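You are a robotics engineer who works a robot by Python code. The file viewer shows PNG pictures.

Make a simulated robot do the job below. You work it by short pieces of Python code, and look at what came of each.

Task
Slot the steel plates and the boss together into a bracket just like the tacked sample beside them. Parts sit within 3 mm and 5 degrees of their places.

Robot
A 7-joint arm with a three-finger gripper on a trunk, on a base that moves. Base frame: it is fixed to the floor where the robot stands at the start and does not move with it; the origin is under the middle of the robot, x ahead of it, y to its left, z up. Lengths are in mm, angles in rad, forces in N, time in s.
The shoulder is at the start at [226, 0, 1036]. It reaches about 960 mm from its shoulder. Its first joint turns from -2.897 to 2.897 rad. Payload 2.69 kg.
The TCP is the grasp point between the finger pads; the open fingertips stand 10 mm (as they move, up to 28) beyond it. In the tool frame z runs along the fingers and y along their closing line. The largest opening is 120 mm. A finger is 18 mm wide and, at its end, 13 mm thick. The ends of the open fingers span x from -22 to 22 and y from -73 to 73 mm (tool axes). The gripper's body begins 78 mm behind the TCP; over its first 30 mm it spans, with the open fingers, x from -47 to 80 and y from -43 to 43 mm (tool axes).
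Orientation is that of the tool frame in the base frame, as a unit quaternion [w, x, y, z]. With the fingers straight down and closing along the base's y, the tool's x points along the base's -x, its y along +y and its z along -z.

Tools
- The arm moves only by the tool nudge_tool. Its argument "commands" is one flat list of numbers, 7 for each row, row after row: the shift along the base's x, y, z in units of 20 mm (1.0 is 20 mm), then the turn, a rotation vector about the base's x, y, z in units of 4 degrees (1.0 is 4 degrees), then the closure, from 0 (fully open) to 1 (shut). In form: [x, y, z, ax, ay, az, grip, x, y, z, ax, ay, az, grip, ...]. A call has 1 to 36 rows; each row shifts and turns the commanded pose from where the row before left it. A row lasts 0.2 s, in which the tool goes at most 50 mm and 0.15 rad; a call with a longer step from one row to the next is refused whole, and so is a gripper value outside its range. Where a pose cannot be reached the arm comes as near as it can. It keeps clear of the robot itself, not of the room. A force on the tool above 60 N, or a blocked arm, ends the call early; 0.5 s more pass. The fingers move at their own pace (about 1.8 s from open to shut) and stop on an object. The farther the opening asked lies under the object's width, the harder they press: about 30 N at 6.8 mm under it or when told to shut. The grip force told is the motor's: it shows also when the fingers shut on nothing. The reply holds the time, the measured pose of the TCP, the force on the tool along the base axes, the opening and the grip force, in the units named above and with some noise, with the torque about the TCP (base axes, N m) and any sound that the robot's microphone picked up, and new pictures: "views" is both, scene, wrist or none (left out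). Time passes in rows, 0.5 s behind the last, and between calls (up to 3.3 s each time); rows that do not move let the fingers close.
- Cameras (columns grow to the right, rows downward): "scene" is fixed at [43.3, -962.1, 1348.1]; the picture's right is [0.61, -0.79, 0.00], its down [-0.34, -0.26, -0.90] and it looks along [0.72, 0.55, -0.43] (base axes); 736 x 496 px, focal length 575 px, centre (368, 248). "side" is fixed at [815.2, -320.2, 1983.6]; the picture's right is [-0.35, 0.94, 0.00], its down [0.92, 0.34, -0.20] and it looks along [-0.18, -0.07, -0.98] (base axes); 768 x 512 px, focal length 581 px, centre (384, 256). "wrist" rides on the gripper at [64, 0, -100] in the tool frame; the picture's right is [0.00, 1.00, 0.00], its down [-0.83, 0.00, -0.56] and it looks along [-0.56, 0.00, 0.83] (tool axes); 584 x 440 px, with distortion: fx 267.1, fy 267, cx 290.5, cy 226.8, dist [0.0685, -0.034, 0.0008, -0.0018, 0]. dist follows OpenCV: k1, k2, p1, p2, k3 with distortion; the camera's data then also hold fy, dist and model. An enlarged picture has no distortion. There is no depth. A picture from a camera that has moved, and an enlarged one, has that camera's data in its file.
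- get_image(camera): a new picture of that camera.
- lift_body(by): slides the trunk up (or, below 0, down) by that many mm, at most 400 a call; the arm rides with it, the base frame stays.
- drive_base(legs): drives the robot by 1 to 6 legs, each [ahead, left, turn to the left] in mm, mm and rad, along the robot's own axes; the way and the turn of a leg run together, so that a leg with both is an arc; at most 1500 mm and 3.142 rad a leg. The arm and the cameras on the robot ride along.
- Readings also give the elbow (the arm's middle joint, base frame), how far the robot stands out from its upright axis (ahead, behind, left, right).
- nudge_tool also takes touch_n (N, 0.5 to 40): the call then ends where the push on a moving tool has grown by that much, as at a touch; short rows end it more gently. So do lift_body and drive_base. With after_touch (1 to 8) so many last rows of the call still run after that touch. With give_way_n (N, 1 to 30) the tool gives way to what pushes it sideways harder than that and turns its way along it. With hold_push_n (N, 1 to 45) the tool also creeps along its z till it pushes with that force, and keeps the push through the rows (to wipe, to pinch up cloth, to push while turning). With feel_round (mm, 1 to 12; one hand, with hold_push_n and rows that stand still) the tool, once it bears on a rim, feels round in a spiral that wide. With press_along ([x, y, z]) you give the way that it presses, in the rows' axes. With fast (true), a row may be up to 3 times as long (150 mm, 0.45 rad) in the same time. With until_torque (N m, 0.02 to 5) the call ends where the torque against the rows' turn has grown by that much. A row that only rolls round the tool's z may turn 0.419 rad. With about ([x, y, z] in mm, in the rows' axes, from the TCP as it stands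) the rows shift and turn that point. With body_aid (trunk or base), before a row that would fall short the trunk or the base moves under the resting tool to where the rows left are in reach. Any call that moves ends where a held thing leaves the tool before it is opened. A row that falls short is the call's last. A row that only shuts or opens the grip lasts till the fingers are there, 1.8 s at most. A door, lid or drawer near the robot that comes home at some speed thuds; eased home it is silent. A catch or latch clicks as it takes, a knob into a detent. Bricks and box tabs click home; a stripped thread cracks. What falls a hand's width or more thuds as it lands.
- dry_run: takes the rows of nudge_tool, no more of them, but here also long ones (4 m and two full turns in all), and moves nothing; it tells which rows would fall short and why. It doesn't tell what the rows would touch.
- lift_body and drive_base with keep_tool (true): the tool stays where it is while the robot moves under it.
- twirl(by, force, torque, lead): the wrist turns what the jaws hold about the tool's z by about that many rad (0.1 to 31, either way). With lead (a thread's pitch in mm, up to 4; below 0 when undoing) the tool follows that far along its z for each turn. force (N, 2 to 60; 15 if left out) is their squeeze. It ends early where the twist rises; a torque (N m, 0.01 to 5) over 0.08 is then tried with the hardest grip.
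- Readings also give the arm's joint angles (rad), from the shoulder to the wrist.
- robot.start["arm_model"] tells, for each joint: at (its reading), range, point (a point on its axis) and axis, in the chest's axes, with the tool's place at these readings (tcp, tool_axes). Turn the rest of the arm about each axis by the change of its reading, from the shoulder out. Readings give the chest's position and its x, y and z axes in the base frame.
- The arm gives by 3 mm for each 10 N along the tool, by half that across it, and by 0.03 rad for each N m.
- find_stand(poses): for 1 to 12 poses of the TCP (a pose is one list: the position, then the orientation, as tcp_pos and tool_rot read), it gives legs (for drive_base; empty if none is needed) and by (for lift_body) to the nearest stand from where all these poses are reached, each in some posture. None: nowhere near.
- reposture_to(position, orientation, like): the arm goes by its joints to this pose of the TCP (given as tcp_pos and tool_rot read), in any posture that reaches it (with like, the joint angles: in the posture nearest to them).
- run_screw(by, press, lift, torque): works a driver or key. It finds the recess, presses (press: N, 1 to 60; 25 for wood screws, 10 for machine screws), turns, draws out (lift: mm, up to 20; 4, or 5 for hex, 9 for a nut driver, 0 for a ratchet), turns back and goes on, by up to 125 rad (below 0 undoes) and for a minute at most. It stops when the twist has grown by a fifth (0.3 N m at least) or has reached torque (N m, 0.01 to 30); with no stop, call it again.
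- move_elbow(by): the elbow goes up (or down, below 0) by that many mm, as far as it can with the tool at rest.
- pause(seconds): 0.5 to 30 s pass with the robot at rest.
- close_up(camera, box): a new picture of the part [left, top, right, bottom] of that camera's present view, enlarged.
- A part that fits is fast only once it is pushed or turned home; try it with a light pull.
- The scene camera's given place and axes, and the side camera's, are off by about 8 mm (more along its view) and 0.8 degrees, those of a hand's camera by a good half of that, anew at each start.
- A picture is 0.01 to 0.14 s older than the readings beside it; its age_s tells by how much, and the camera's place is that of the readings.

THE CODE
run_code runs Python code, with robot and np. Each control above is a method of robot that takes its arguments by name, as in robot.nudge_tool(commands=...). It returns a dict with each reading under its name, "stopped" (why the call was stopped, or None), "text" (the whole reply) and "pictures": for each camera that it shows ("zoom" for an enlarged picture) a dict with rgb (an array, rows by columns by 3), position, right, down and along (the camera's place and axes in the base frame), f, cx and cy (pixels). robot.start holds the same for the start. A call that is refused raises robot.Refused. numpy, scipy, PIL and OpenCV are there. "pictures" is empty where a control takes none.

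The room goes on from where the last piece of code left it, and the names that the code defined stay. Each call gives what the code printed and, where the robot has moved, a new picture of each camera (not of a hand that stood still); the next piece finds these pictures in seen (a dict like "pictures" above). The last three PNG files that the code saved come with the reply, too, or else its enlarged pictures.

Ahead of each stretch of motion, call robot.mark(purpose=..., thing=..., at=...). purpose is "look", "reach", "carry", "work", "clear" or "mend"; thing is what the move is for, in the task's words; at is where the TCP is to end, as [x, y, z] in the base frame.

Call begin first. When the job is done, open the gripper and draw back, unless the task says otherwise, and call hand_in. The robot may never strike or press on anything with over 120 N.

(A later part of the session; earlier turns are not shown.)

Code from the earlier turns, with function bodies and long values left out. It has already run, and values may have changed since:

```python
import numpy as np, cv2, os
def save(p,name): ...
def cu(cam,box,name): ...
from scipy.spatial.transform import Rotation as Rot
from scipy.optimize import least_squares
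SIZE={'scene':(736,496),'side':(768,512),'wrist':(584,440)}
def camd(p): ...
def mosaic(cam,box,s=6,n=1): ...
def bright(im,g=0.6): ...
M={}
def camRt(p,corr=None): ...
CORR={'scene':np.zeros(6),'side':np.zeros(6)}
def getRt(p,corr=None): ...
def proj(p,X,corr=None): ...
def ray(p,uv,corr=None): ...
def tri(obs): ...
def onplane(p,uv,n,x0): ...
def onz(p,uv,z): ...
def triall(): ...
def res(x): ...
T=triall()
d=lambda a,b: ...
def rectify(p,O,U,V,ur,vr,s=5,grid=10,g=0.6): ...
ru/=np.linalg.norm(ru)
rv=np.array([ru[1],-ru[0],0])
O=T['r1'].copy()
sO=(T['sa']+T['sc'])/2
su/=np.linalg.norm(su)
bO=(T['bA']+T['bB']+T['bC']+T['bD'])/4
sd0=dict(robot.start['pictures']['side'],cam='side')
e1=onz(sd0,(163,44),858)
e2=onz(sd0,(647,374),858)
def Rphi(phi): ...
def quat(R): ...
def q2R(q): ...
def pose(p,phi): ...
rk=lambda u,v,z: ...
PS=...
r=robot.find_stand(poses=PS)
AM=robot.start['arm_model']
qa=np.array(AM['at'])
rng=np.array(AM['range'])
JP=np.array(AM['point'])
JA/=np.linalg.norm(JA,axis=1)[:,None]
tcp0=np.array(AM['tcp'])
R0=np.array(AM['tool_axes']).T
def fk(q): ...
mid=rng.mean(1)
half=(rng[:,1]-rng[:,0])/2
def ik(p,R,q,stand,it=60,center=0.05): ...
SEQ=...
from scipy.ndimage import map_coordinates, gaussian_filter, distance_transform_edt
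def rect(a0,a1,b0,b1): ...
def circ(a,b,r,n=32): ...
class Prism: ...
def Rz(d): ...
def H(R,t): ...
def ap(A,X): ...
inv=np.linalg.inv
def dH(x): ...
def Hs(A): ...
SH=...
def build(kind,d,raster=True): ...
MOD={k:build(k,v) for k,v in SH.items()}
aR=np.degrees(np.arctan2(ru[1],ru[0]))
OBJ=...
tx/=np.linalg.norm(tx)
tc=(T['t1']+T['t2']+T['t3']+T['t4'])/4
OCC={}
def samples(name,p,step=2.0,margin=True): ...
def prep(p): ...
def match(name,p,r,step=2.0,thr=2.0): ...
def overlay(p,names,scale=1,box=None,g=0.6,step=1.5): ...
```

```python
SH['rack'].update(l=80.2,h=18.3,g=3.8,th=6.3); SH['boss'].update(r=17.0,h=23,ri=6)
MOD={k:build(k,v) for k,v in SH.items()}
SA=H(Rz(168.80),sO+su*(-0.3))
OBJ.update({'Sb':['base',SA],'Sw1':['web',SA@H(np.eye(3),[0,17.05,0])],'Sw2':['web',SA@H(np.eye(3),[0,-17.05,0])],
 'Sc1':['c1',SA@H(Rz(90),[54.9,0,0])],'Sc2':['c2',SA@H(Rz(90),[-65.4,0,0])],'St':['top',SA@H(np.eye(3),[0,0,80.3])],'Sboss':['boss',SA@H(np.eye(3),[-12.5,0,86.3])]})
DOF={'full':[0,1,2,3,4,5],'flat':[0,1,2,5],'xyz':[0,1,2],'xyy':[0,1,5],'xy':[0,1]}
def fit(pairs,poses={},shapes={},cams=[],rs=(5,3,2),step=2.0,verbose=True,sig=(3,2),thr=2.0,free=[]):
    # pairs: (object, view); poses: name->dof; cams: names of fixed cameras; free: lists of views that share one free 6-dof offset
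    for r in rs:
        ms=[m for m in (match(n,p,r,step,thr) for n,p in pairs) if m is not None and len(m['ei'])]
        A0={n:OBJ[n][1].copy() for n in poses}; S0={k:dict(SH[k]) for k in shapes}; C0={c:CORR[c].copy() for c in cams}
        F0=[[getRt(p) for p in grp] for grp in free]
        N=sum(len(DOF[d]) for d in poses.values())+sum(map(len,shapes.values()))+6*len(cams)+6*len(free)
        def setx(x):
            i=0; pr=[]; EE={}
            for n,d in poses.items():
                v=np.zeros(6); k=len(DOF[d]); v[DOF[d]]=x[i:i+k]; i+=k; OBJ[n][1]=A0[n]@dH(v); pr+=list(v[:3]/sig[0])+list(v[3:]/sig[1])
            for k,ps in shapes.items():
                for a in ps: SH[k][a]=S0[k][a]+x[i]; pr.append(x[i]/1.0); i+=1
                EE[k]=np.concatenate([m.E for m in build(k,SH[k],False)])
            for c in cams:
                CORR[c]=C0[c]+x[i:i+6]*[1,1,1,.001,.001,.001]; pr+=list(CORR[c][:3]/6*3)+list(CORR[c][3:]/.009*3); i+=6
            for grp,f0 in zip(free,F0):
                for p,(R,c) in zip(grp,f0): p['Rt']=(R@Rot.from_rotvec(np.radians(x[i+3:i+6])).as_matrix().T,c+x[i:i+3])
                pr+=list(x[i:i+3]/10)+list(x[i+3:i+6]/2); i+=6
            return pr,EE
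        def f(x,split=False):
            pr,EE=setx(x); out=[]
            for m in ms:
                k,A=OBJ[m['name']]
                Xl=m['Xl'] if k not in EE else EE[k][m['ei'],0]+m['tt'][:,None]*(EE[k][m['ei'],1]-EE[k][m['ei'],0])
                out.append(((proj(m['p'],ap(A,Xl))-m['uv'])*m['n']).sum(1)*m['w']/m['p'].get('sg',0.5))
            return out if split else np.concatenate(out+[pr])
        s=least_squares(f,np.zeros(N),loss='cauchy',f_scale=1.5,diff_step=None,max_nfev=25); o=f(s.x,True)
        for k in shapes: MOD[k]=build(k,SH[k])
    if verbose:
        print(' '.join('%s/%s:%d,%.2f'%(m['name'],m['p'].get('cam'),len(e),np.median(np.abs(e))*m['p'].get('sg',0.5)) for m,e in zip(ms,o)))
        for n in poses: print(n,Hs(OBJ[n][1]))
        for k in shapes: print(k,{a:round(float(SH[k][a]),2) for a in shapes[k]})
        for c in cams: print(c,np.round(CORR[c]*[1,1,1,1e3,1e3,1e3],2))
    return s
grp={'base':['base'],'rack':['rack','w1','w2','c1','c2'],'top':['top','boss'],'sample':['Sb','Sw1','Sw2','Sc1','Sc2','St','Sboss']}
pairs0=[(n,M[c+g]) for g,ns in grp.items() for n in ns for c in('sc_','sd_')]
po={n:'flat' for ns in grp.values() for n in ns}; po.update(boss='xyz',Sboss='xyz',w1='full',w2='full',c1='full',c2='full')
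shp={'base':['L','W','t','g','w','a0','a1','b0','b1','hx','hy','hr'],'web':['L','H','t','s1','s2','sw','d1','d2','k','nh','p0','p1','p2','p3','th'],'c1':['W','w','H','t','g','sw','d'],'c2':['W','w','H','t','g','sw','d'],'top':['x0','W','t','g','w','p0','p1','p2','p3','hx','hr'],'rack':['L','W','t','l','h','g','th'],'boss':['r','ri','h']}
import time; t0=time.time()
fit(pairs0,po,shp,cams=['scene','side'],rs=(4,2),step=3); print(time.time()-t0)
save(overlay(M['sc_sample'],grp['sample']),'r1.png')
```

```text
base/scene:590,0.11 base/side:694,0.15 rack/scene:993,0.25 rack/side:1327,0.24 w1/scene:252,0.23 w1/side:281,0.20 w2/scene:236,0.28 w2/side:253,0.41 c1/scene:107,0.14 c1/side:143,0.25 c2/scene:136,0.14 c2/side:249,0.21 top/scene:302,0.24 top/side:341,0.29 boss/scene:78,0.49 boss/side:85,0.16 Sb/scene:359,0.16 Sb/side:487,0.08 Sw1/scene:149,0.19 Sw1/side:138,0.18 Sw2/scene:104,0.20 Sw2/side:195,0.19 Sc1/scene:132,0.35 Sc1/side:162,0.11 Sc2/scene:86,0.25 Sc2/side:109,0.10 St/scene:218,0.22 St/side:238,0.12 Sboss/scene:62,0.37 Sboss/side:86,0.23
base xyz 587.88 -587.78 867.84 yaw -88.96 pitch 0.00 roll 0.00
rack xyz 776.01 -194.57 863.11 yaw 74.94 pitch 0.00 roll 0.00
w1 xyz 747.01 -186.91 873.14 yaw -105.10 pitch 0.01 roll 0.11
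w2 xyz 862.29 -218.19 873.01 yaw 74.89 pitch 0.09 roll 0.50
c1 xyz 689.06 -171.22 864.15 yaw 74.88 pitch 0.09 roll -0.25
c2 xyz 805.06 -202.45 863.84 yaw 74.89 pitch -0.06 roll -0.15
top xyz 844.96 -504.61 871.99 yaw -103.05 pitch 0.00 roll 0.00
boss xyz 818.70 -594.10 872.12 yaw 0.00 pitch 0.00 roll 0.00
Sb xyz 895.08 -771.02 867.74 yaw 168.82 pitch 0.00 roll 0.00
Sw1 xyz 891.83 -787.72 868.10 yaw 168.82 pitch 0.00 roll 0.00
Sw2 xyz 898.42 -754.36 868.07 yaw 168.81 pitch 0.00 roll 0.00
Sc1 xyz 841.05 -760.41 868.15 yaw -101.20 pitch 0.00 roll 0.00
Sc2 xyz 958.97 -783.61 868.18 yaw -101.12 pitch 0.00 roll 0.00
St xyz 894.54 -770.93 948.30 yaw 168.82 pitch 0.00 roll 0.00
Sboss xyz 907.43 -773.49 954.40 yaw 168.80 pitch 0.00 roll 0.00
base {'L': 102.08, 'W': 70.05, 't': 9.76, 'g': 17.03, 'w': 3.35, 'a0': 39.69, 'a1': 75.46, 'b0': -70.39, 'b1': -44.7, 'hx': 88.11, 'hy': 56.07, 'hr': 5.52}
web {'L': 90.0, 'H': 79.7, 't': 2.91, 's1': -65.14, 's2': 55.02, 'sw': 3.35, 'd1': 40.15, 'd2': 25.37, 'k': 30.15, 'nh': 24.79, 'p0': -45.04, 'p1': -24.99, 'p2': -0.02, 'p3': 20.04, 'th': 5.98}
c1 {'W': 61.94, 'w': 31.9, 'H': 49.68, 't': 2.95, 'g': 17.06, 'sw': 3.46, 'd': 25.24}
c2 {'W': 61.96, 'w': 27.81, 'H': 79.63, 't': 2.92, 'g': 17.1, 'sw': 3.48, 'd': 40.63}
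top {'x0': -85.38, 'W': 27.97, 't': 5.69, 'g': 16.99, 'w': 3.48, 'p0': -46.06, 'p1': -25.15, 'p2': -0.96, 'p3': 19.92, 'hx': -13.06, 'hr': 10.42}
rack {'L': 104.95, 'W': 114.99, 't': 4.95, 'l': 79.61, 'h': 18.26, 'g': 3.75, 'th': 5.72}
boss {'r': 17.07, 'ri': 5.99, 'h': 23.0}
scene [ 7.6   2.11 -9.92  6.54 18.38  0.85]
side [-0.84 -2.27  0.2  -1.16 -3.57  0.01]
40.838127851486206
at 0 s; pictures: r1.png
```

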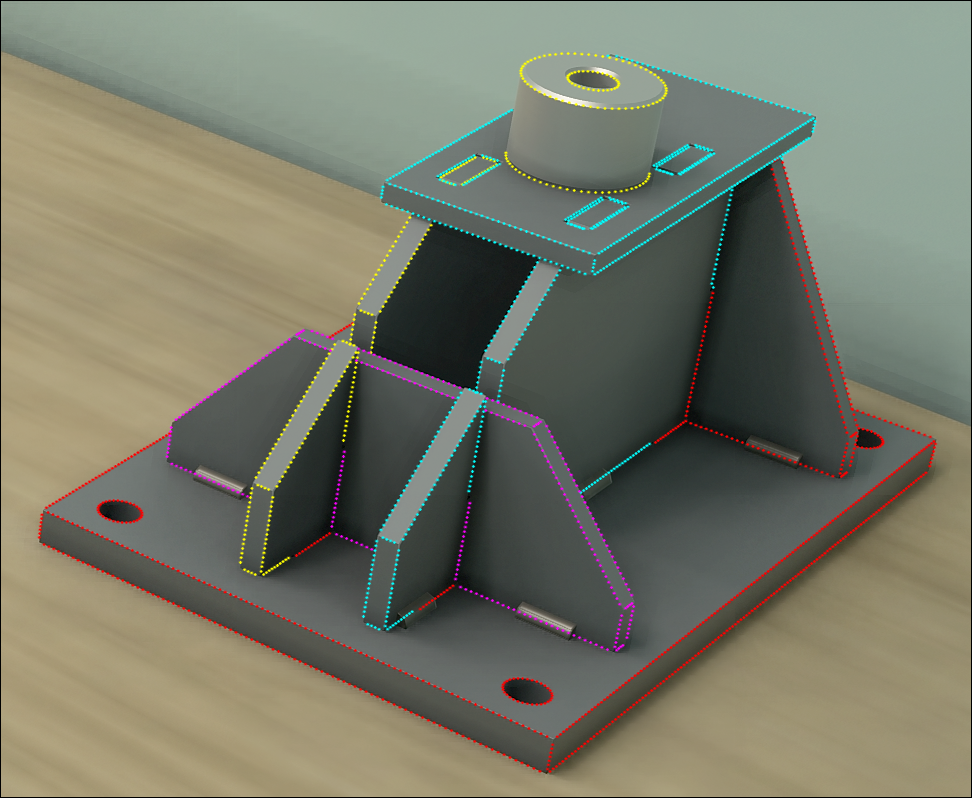

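```python
SH['base'].update(L=102.05,W=70.03,t=9.85,g=17,w=3.37,a0=39.63,a1=75.4,b0=-70.38,b1=-44.63,hx=88.05,hy=56.03,hr=5.5)
SH['web'].update(L=90,H=79.9,t=2.95,s1=-65,s2=55,sw=3.4,d1=40.2,d2=25.3,k=30.1,nh=24.9,p0=-45,p1=-25,p2=0,p3=20,th=6,a0=40,a1=75,b0=-70,b1=-45,tb=9.7)
SH['c1'].update(W=62,w=32,H=49.8,t=2.95,g=17,sw=3.42,d=25.25); SH['c2'].update(W=62,w=27.9,H=79.8,t=2.95,g=17,sw=3.42,d=40.5)
SH['top'].update(x0=-84.9,x1=31.9,W=28,t=5.85,g=17,w=3.43,p0=-45.43,p1=-24.57,p2=-0.43,p3=20.43,hx=-12.5,hr=10.4)
OBJ['top'][1]=OBJ['top'][1]@H(np.eye(3),[-0.55,0,-0.1]); OBJ['St'][1]=OBJ['St'][1]@H(np.eye(3),[-0.55,0,-0.1])
MOD={k:build(k,v) for k,v in SH.items()}
OBJ0={k:[v[0],v[1].copy()] for k,v in OBJ.items()}
LOG=[]; ST=robot.start
def rec(r,show=True):
    global ST
    ST=r; LOG.append({k:v for k,v in r.items() if k!='pictures'})
    if show: print('t',r['time'],Hs(TH(r)),'| F',r['contact_force'],'M',r['moment'],'w',r['width'],'gf',r['grip_force'],'stopped',r['stopped'])
    return r
def TH(r=None):
    r=ST if r is None else r
    return H(q2R(r['tool_rot']),r['tcp_pos'])
WL=[]
def wrist_zoom(box,tag=None):
    r=robot.close_up(camera='wrist',box=[float(b) for b in box]); p=dict(r['pictures']['zoom'],cam='wrist'); return p
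w0=wrist_zoom([0,130,250,380]); print(camd(w0)); save(bright(w0['rgb']),'r1.png')
r=robot.get_image(camera='wrist'); print(r['text'])
robot.mark(purpose='reach',thing='first long steel plate in the rack',at=[656,-192,1108])
r=rec(robot.drive_base(legs=[[125,-270,0]])); print(r['text'])
```

```text
{'position': array([ 467.7,   77.4, 1208.7]), 'right': array([-4.7e-03,  1.0e+00,  1.0e-04]), 'down': array([0.8312, 0.0038, 0.5559]), 'along': array([ 0.5559,  0.0027, -0.8312]), 'f': 480.8, 'cx': 542.3, 'cy': 172.6, 'age_s': 0.047, 'cam': 'wrist'}
taken
t 2.7 xyz 657.50 -190.20 1109.10 yaw 179.89 pitch 0.00 roll -180.00 | F [-0.3, -0.3, -0.1] M [-0.06, 0.0, -0.05] w 120.2 gf 0.2 stopped None
time: 2.7
tcp_pos: [657.5, -190.2, 1109.1]
tool_rot: [0.0, 0.001, 1.0, 0.0]
contact_force: [-0.3, -0.3, -0.1]
moment: [-0.06, 0.0, -0.05]
width: 120.2
grip_force: 0.2
joint angles: [-1.37, 1.916, 0.864, 2.025, 0.895, 1.984, 2.211]
elbow: [443.3, 51.1, 1181.1]
trunk travel left (down, up): [-613.0, 0.0]
robot x, y, heading: [119.4, -263.8, -0.005]
stands out: [583.0, 306.0, 391.0, 306.0]
chest position: [251.0, -266.6, 1035.3]
chest axes: [[1.0, -0.0028, 0.0001], [0.0028, 1.0, -0.0004], [-0.0001, 0.0004, 1.0]]
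at 3 s; pictures: scene, wrist, side, r1.png
```

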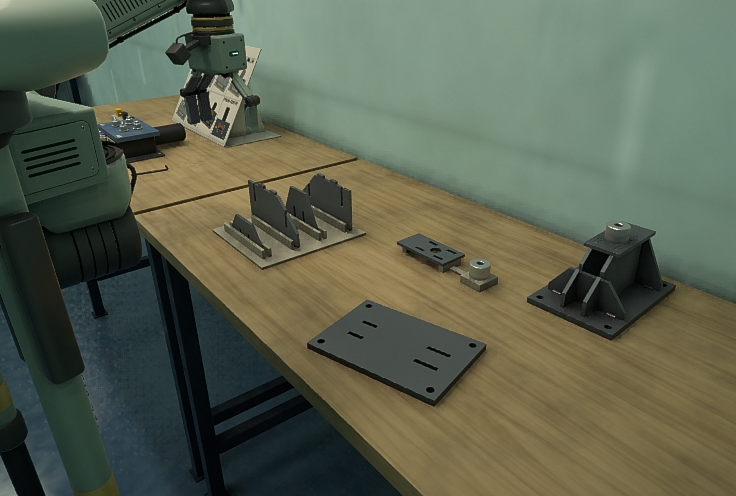

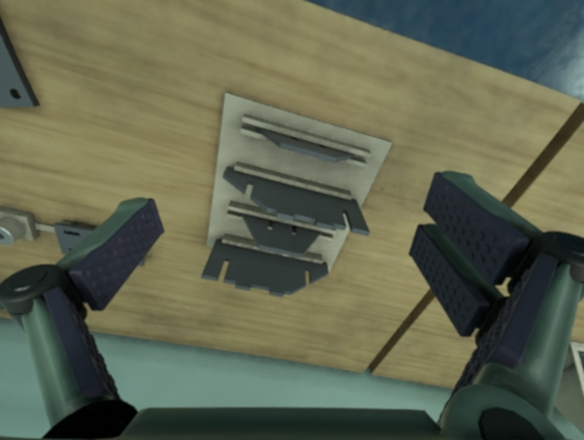

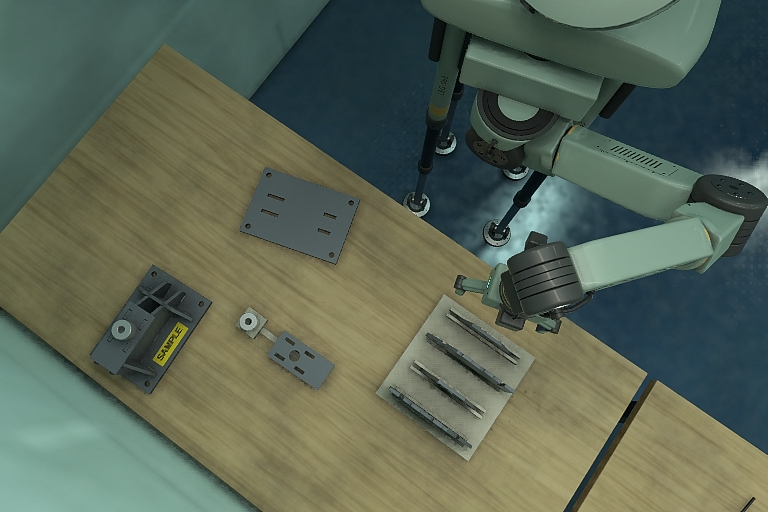

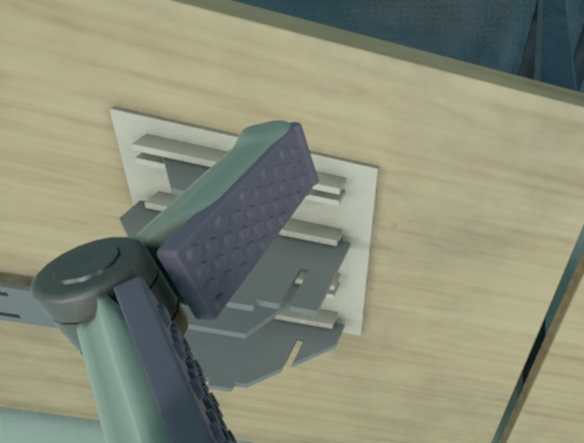

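```python
def wmosaic(box=(20,10,564,430),s=3,ov=14):
    W,Hh=584,440; w,h=W/s,Hh/s; l,t,r,b=box
    out=np.zeros((int((b-t)*s),int((r-l)*s),3),np.float32); wt=np.zeros(out.shape[:2],np.float32)
    nx=max(1,int(np.ceil((r-l-ov)/(w-ov)))); ny=max(1,int(np.ceil((b-t-ov)/(h-ov))))
    xs=np.linspace(l,r-w,nx) if nx>1 else [(l+r-w)/2]; ys=np.linspace(t,b-h,ny) if ny>1 else [(t+b-h)/2]
    F=267.1*s; CX=(290.5-l)*s; CY=(226.8-t)*s; ds=[]
    for x in xs:
        for y in ys:
            x=min(max(x,0),W-w); y=min(max(y,0),Hh-h)
            p=robot.close_up(camera='wrist',box=[float(x),float(y),float(x+w),float(y+h)])['pictures']['zoom']; ds.append(camd(p))
            k=F/p['f']; A=np.array([[k,0,CX-k*p['cx']+0.5*k-0.5],[0,k,CY-k*p['cy']+0.5*k-0.5]])
            im=cv2.warpAffine(p['rgb'].astype(np.float32),A,out.shape[1::-1],flags=cv2.INTER_CUBIC,borderMode=cv2.BORDER_REPLICATE)
            m=np.zeros(p['rgb'].shape[:2],np.float32); m[2:-2,2:-2]=1; m=cv2.warpAffine(m,A,out.shape[1::-1],flags=cv2.INTER_NEAREST)
            out+=im*m[...,None]; wt+=m
    out=np.clip(out/np.maximum(wt,1e-6)[...,None],0,255).astype(np.uint8)
    d=dict(ds[-1]); d.update(f=F,cx=CX,cy=CY,rgb=out,cam='wrist',sg=0.6,spread=np.ptp([q['position'] for q in ds],axis=0),TH=TH())
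    return d
def camH(p,nominal=False):
    R,c=camRt(p) if nominal else getRt(p); return H(R.T,c)
def setcamH(p,A): p['Rt']=(A[:3,:3].T.copy(),A[:3,3].copy())
wA=wmosaic((170,70,420,320),s=4); print(camd(wA))
print(Hs(inv(TH())@camH(wA,True)))
save(overlay(wA,['rack','w1','w2','c1','c2']),'r1.png')
```

```text
{'position': array([ 593.1, -190.2, 1207.5]), 'right': array([-0.0033,  1.    ,  0.0012]), 'down': array([0.8314, 0.002 , 0.5557]), 'along': array([ 0.5557,  0.0028, -0.8314]), 'f': 1068.4, 'cx': 482.0, 'cy': 627.2, 'age_s': 0.046, 'cam': 'wrist', 'sg': 0.6, 'spread': array([0., 0., 0.]), 'TH': array([[-9.999980e-01,  1.999998e-03,  0.000000e+00,  6.575000e+02],
       [ 1.999998e-03,  9.999980e-01,  0.000000e+00, -1.902000e+02],
       [ 0.000000e+00,  0.000000e+00, -1.000000e+00,  1.109100e+03],
       [ 0.000000e+00,  0.000000e+00,  0.000000e+00,  1.000000e+00]])}
xyz 64.40 -0.13 -98.40 yaw 89.70 pitch 0.07 roll -33.76
at 3 s; pictures: r1.png
```

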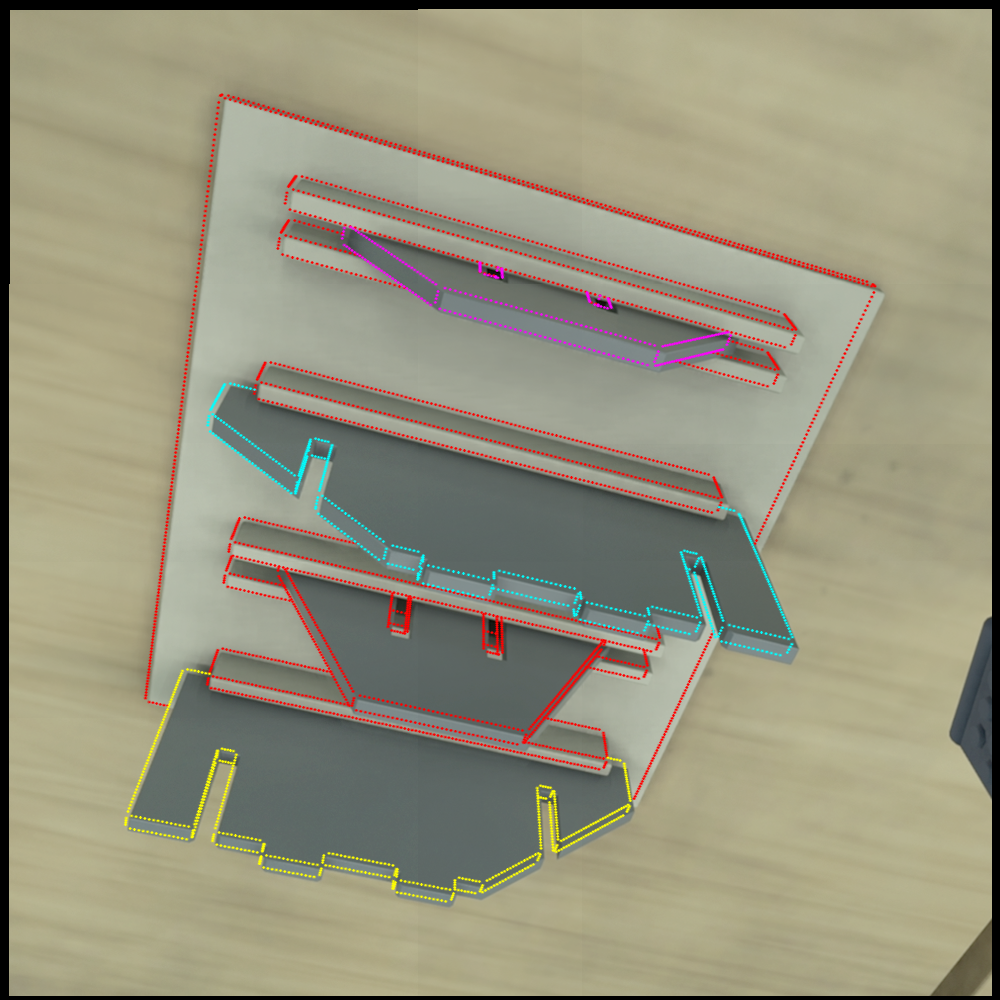

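```python
print(camd(seen['wrist']))
for i in range(3):
    r=robot.get_image(camera='wrist'); print(r.keys(),camd(r['pictures']['wrist'])['position'],r['pictures']['wrist']['right'])
RK=['rack','w1','w2','c1','c2']
fit([(n,wA) for n in RK],free=[[wA]],rs=(10,6,3,2),step=3)
print('nominal',Hs(camH(wA,True))); print('fitted ',Hs(camH(wA)))
print('cam-frame diff',Hs(inv(camH(wA,True))@camH(wA)))
wF=wmosaic((0,100,584,440),s=2); save(bright(wF['rgb']),'r2.png')
M['sc_g0']=mosaic('scene',[160,0,282,135]); save(bright(M['sc_g0']['rgb']),'r3.png')
```

```text
{'position': array([ 593.1, -190.2, 1207.5]), 'right': array([-0.0033,  1.    ,  0.0012]), 'down': array([0.8314, 0.002 , 0.5557]), 'along': array([ 0.5557,  0.0028, -0.8314]), 'f': 267.1, 'cx': 290.5, 'cy': 226.8, 'fy': 267.0, 'dist': array([ 0.0685, -0.034 ,  0.0008, -0.0018,  0.    ]), 'model': 'radial', 'age_s': 0.046}
dict_keys(['stopped', 'text', 'taken', 'pictures']) [ 593.1 -190.2 1207.5] [-0.0033  1.      0.0012]
dict_keys(['stopped', 'text', 'taken', 'pictures']) [ 593.1 -190.2 1207.5] [-0.0033  1.      0.0012]
dict_keys(['stopped', 'text', 'taken', 'pictures']) [ 593.1 -190.2 1207.5] [-0.0033  1.      0.0012]
rack/wrist:1004,0.29 w1/wrist:278,0.27 w2/wrist:283,0.48 c1/wrist:131,0.47 c2/wrist:190,0.19
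nominal xyz 593.10 -190.20 1207.50 yaw 90.19 pitch -0.07 roll 146.24
fitted  xyz 592.25 -189.17 1205.05 yaw 90.30 pitch 0.47 roll 146.20
cam-frame diff xyz 1.03 -2.06 1.56 yaw -0.39 pitch -0.39 roll -0.05
at 3 s; pictures: r2.png, r3.png
```

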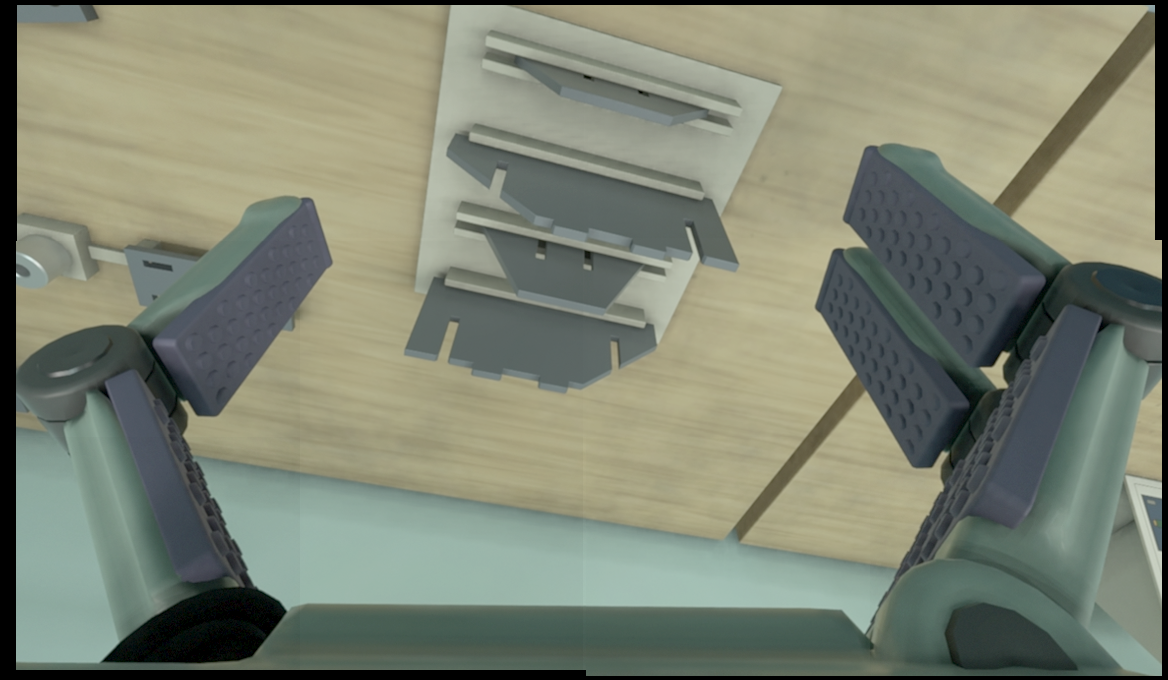

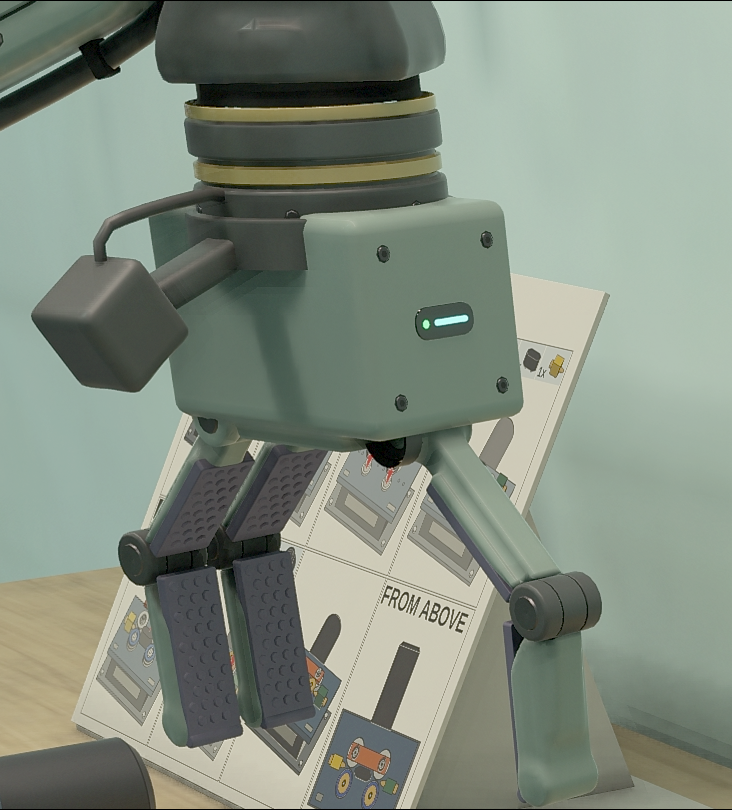

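```python
GRIP=0.0
def gw(w): return float(np.clip(1-w/120,0,1))
def plan(wps,A0=None,g=None,v=36,w=0.135,blend=35,gspan=(0,1),acc=2.5,nmin=2):
    """wps: list of (pos,R); a rounded polyline with eased speed. Turns between waypoints must be under 180 degrees."""
    A0=TH() if A0 is None else A0
    P=[A0[:3,3]]+[np.array(p,float) for p,_ in wps]; Rs=[A0[:3,:3]]
    for _,R in wps: Rs.append(Rs[-1] if R is None else R)
    rv=[Rot.from_matrix(Rs[i+1]@Rs[i].T).as_rotvec() for i in range(len(wps))]
    Y=np.c_[np.array(P),np.vstack([np.zeros(3),np.cumsum(rv,0)])*v/w]
    nrm=lambda d:np.maximum(np.linalg.norm(d[...,:3],axis=-1),np.linalg.norm(d[...,3:],axis=-1))
    pts=[Y[0]]
    for i in range(1,len(Y)-1):
        a,b=Y[i]-Y[i-1],Y[i+1]-Y[i]; la,lb=nrm(a),nrm(b); bl=blend[i-1] if np.ndim(blend) else blend
        p0=Y[i]-a*min(bl/la,0.5); p2=Y[i]+b*min(bl/lb,0.5)
        for t in np.linspace(0,1,12): pts.append((1-t)**2*p0+2*t*(1-t)*Y[i]+t*t*p2)
    pts.append(Y[-1]); pts=np.array(pts); s=np.r_[0,np.cumsum(nrm(np.diff(pts,axis=0))+1e-9)]
    n=nmin
    while True:
        k=np.arange(n)+0.5; sp=np.minimum(1,np.minimum(k,n-k)/acc); st=sp/sp.sum()*s[-1]
        if np.all(st<=sp*v+1e-6): break
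        n+=1
    ss=np.r_[0,np.cumsum(st)]; Q=np.c_[[np.interp(ss,s,pts[:,j]) for j in range(6)]].T; D=np.diff(Q,axis=0); D[:,3:]*=w/v
    Rc=Rs[0]
    for d in D: Rc=Rot.from_rotvec(d[3:]).as_matrix()@Rc
    D[-1,3:]=Rot.from_matrix(Rs[-1]@Rc.T@Rot.from_rotvec(D[-1,3:]).as_matrix()).as_rotvec()
    g=GRIP if g is None else g
    gs=GRIP+(g-GRIP)*np.clip(((np.arange(n)+1)/n-gspan[0])/(gspan[1]-gspan[0]),0,1)
    return np.c_[D[:,:3]/20,np.degrees(D[:,3:])/4,gs]
def run(rows,show=True,**kw):
    global GRIP
    rows=np.atleast_2d(rows); r=robot.nudge_tool(commands=[float(x) for x in rows.ravel()],**kw); GRIP=float(rows[-1,6]); rec(r,show); return r
def row(d=(0,0,0),rot=(0,0,0),g=None): return np.r_[np.array(d)/20,np.array(rot)/4,GRIP if g is None else g]
def dry(rows): print(len(rows),'rows:',robot.dry_run(commands=[float(x) for x in np.ravel(rows)])['text'])
gp=ap(OBJ['w1'][1],[-8,0,55]); print(gp)
tg=np.array([gp[0],gp[1],1015])
rows=plan([(tg,Rphi(-105.1))],g=gw(36)); dry(rows)
robot.mark(purpose='reach',thing='first long steel plate in the rack',at=[float(gp[0]),float(gp[1]),955.])
r=run(rows); print(tg); print(r['text'])
```

```text
[ 748.98540355 -179.17118031  928.14239137]
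13 rows: every row is in reach
t 5.6 xyz 748.60 -179.10 1015.80 yaw -105.27 pitch -0.11 roll 179.77 | F [0.1, 0.3, 0.0] M [0.01, 0.01, -0.04] w 35.5 gf 0.0 stopped None
[ 748.98540355 -179.17118031 1015.        ]
time: 5.6
tcp_pos: [748.6, -179.1, 1015.8]
tool_rot: [-0.002, -0.607, 0.795, 0.001]
contact_force: [0.1, 0.3, 0.0]
moment: [0.01, 0.01, -0.04]
width: 35.5
grip_force: 0.0
joint angles: [-1.314, 1.976, 1.246, 1.957, 1.068, 1.698, 1.091]
elbow: [466.1, 37.5, 1190.4]
joints allow a turn about the tool's z of: [1.92, -0.349]
trunk travel left (down, up): [-613.0, 0.0]
robot x, y, heading: [119.5, -264.2, -0.005]
stands out: [675.0, 306.0, 383.0, 306.0]
chest position: [251.0, -267.8, 1036.6]
chest axes: [[1.0, -0.0029, 0.0001], [0.0029, 1.0, 0.0002], [-0.0001, -0.0002, 1.0]]
at 6 s; pictures: scene, wrist, side
```

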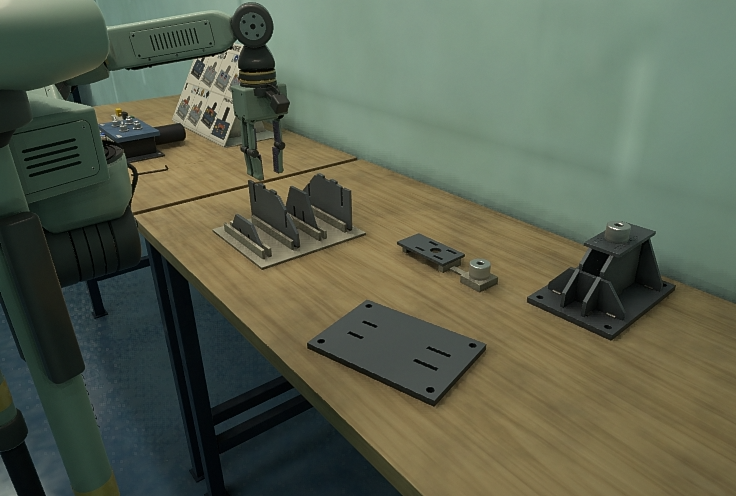

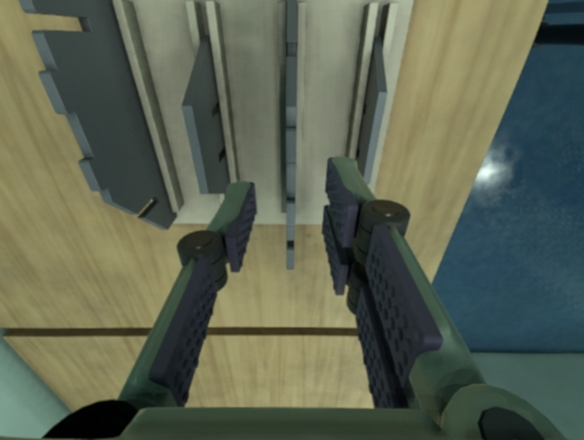

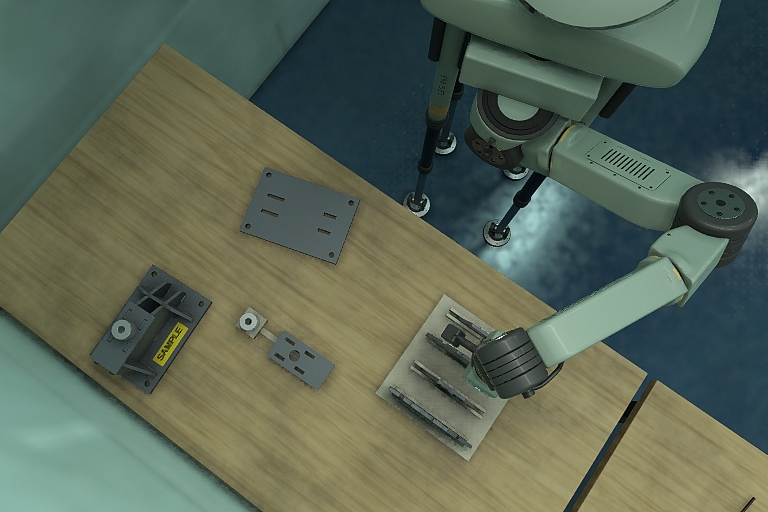

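```python
wB=wmosaic((10,0,440,330),s=3)
print(Hs(inv(TH())@camH(wB,True)))
DC=inv(camH(wA,True))@camH(wA)
setcamH(wB,camH(wB,True)@DC)
fit([(n,wB) for n in RK],free=[[wB]],rs=(10,6,3,2),step=2)
print('nominal',Hs(camH(wB,True))); print('fitted ',Hs(camH(wB)))
print('cam-frame diff',Hs(inv(camH(wB,True))@camH(wB)))
save(overlay(wB,RK),'r1.png')
g1=mosaic('scene',[215,70,337,230]); im=bright(g1['rgb'])
for X in [(0,0,0),(0,-18,28),(-22,18,28),(22,18,28),(22,31,28),(-22,31,28),(9,-18,28),(9,-31,28),(0,-18,20),(22,18,20)]:
    u,v=proj(g1,ap(TH(),X))[0]; cv2.circle(im,(int(u),int(v)),2,(255,0,0),-1)
save(im,'r2.png')
dry([row(rot=(0,0,60))]); dry([row(rot=(0,0,60)),row(rot=(0,0,60)),row(rot=(0,0,60))])
```

```text
xyz 64.99 -0.71 -99.28 yaw 89.66 pitch -0.06 roll -33.76
rack/wrist:1093,0.46 w1/wrist:237,0.37 w2/wrist:335,0.43 c1/wrist:156,0.27 c2/wrist:234,0.31
nominal xyz 732.60 -241.90 1115.20 yaw 165.07 pitch -0.17 roll 146.35
fitted  xyz 731.85 -242.02 1111.81 yaw 165.25 pitch 0.31 roll 146.32
cam-frame diff xyz 0.69 -2.14 2.66 yaw -0.41 pitch -0.30 roll -0.03
1 rows: every row is in reach
3 rows: every row is in reach
at 6 s; pictures: scene, wrist, side, r1.png, r2.png
```

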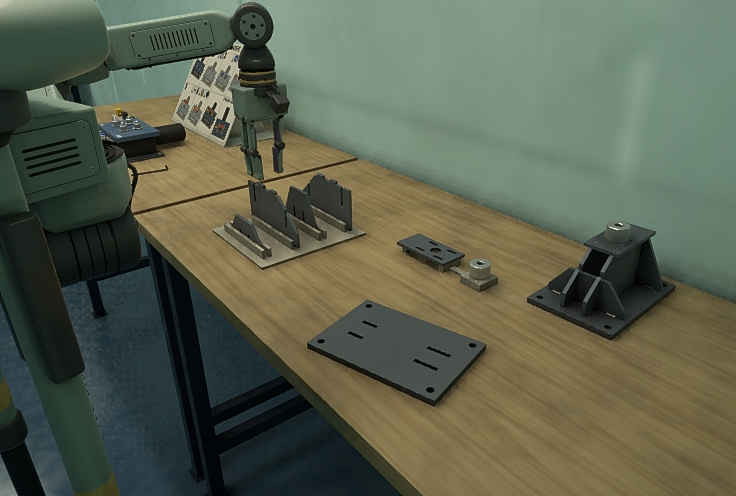

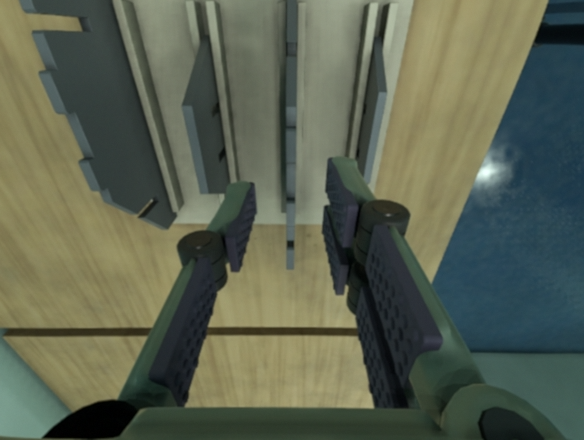

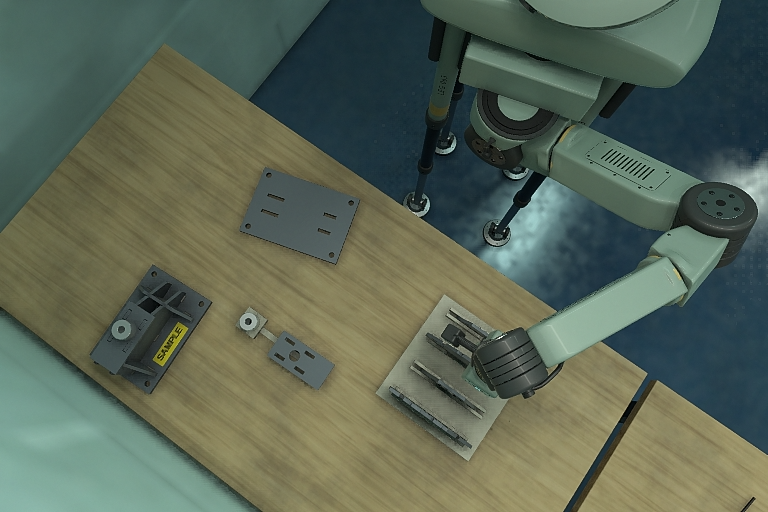

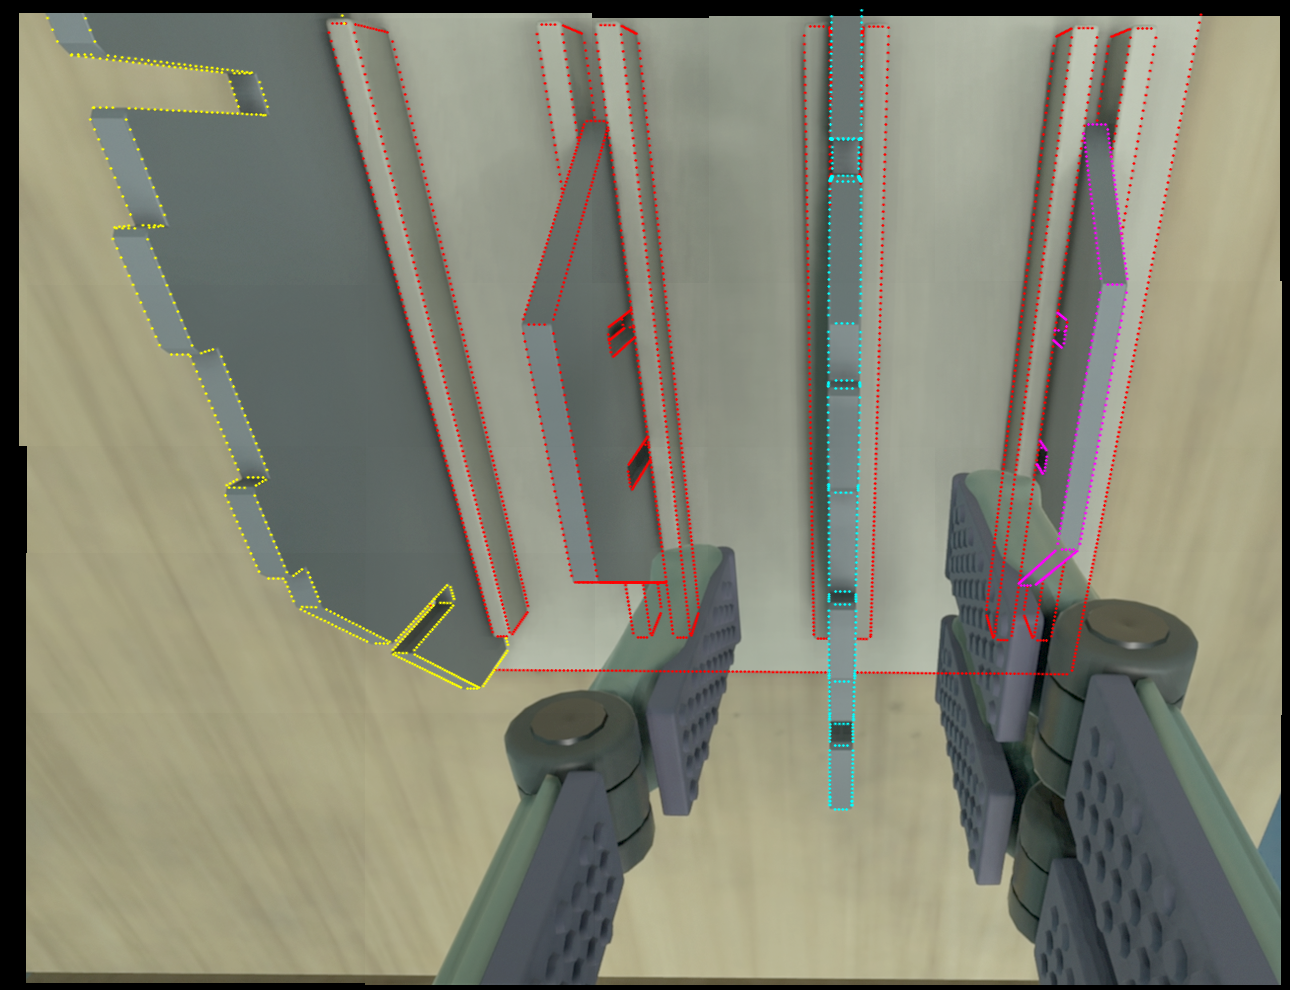

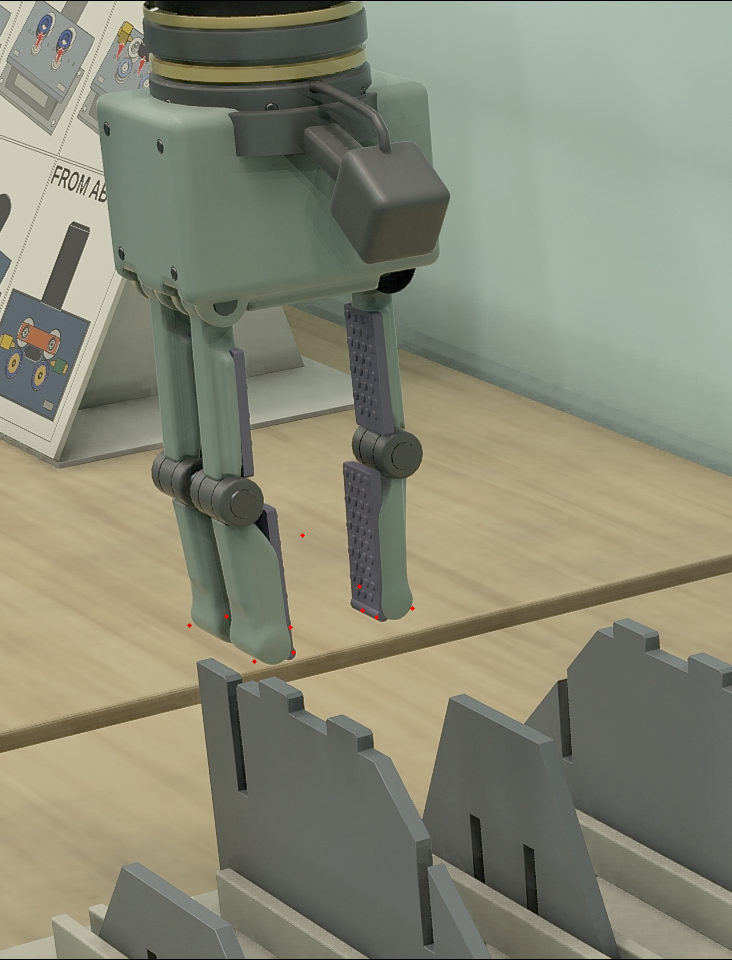

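```python
CT=[inv(w['TH'])@camH(w) for w in (wA,wB)]
for c in CT: print(Hs(c))
def meanH(L): return H(Rot.from_matrix([a[:3,:3] for a in L]).mean().as_matrix(),np.mean([a[:3,3] for a in L],0))
CAMT=meanH(CT)
Tn=camH(wB)@inv(CAMT); print('tool',Hs(Tn))
gp=ap(OBJ['w1'][1],[-8,0,78]); ty=Tn[:3,1]
d=gp-Tn[:3,3]; d-=ty*(d@ty); d+=ty*0.4; print(d)
rows=plan([(TH()[:3,3]+d,Rphi(-105.1))],g=gw(20),v=22,gspan=(0.3,1))
rows=np.vstack([rows,row(g=gw(20)),row(g=1.0)])
robot.mark(purpose='reach',thing='first long steel plate in the rack',at=[float(x) for x in gp])
r=run(rows)
```

```text
xyz 65.25 0.90 -95.95 yaw 89.59 pitch -0.47 roll -33.80
xyz 65.30 -0.03 -95.88 yaw 89.48 pitch -0.54 roll -33.79
tool xyz 749.03 -179.25 1015.76 yaw -105.22 pitch -0.12 roll 179.80
[ -0.58566204   0.22102537 -64.61092347]
t 7.8 xyz 748.20 -178.60 950.40 yaw -104.95 pitch 0.13 roll -179.61 | F [-0.4, 0.4, 1.5] M [-0.02, -0.03, -0.13] w 6.0 gf 30.1 stopped None
at 8 s; pictures: scene, wrist, side
```

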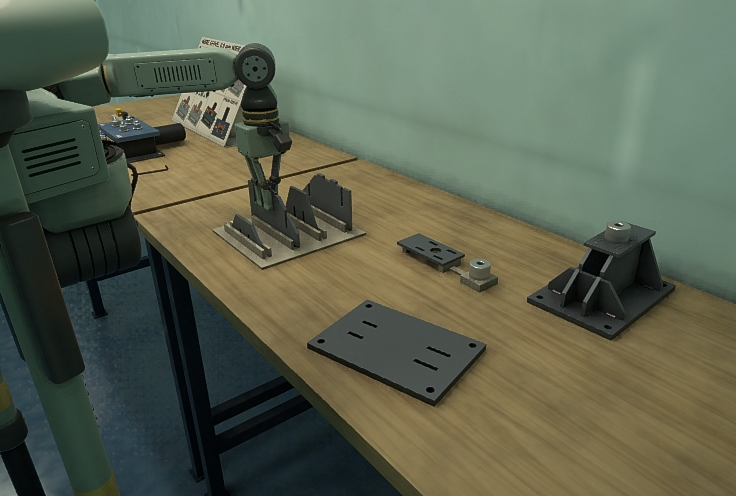

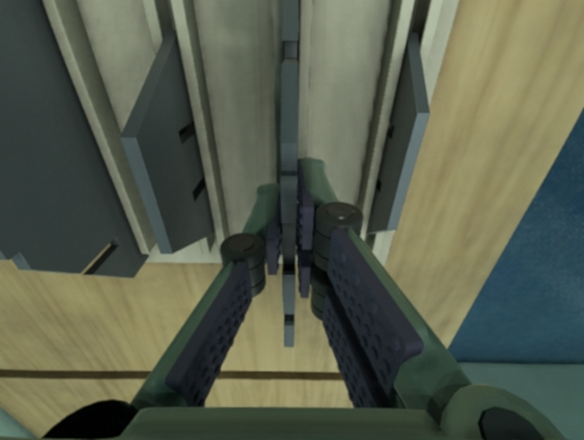

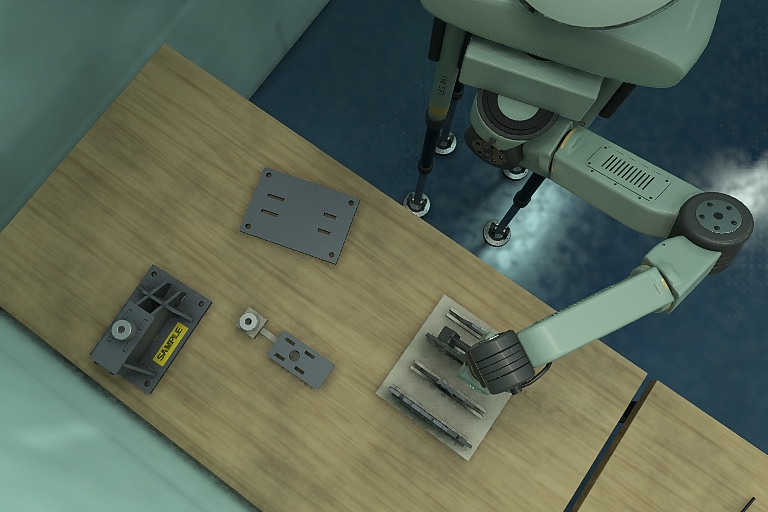

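```python
PERM=H(np.array([[0,0,1],[1,0,0],[0,1,0.]]),[0,0,0])
def set_grip_occ(Tt,w):
    h=w/2; tip=-72.5+np.sqrt(max(57**2-(h+9-31)**2,1))+44.5
    pl=np.array([(h-0.3,tip+1.5),(h+15,tip+1.5),(h+15,tip-33),(h+20,tip-40),(h+21,tip-52),(45,-75),(19,-75),(h-0.5,tip-52)])
    OCC['grip']=([Prism([pl],-23.5,23.5),Prism([pl*[-1,1]],-10.5,10.5),Prism([rect(-45,45,-160,-76)],-48,28),Prism([rect(-20,20,-140,-102)],28,95),Prism([rect(-50,50,-290,-160)],-50,50)],Tt@PERM)
def boxof(cam,X,m=8):
    uv=proj(dict(robot.start['pictures'][cam],cam=cam),X); W,Hh=SIZE[cam]
    l,t=np.floor(uv.min(0)-m); r,b=np.ceil(uv.max(0)+m); return [int(max(l,0)),int(max(t,0)),int(min(r,W)),int(min(b,Hh))]
def ptsof(names): return np.concatenate([ap(OBJ[n][1],m.E.reshape(-1,3)) for n in names for m in MOD[OBJ[n][0]]])
def look(names,wbox=(60,0,520,380),ws=3,side=True):
    V={'sc':mosaic('scene',boxof('scene',ptsof(names)))}
    if side: V['sd']=mosaic('side',boxof('side',ptsof(names)))
    if wbox is not None:
        V['w']=w=wmosaic(wbox,s=ws); setcamH(w,camH(w,True)@DC); set_grip_occ(camH(w)@inv(CAMT),ST['width'])
    return V
V=look(RK,side=False)
fit([(n,V['w']) for n in ['rack','w2','c1','c2']],free=[[V['w']]],rs=(8,4,2))
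fit([('w1',V['w']),('w1',V['sc']),('rack',V['sc'])],poses={'w1':'full','rack':'xyy'},rs=(8,4,2))
print('cam-frame diff',Hs(inv(camH(V['w'],True))@camH(V['w'])))
Tn=camH(V['w'])@inv(CAMT); print('tool',Hs(Tn)); INH=inv(Tn)@OBJ['w1'][1]; print('in hand',Hs(INH))
CT.append(inv(TH())@camH(V['w'])); print(Hs(CT[-1]))
save(overlay(V['w'],RK),'r1.png'); save(overlay(V['sc'],RK),'r2.png')
```

```text
rack/wrist:713,0.60 w2/wrist:124,0.79 c1/wrist:148,0.34 c2/wrist:218,0.38
w1/wrist:180,0.38 w1/scene:261,0.23 rack/scene:1470,0.26
w1 xyz 747.07 -186.95 873.02 yaw -104.81 pitch -0.01 roll 0.13
rack xyz 776.00 -194.57 863.11 yaw 74.93 pitch 0.00 roll 0.00
cam-frame diff xyz 0.87 -1.12 3.06 yaw -0.37 pitch -0.28 roll 0.02
tool xyz 748.50 -179.04 949.83 yaw -105.13 pitch 0.01 roll -179.71
in hand xyz 8.03 -0.31 76.81 yaw -0.32 pitch 0.03 roll 179.85
xyz 65.42 0.06 -95.48 yaw 89.71 pitch -0.40 roll -33.68
at 8 s; pictures: r1.png, r2.png
```

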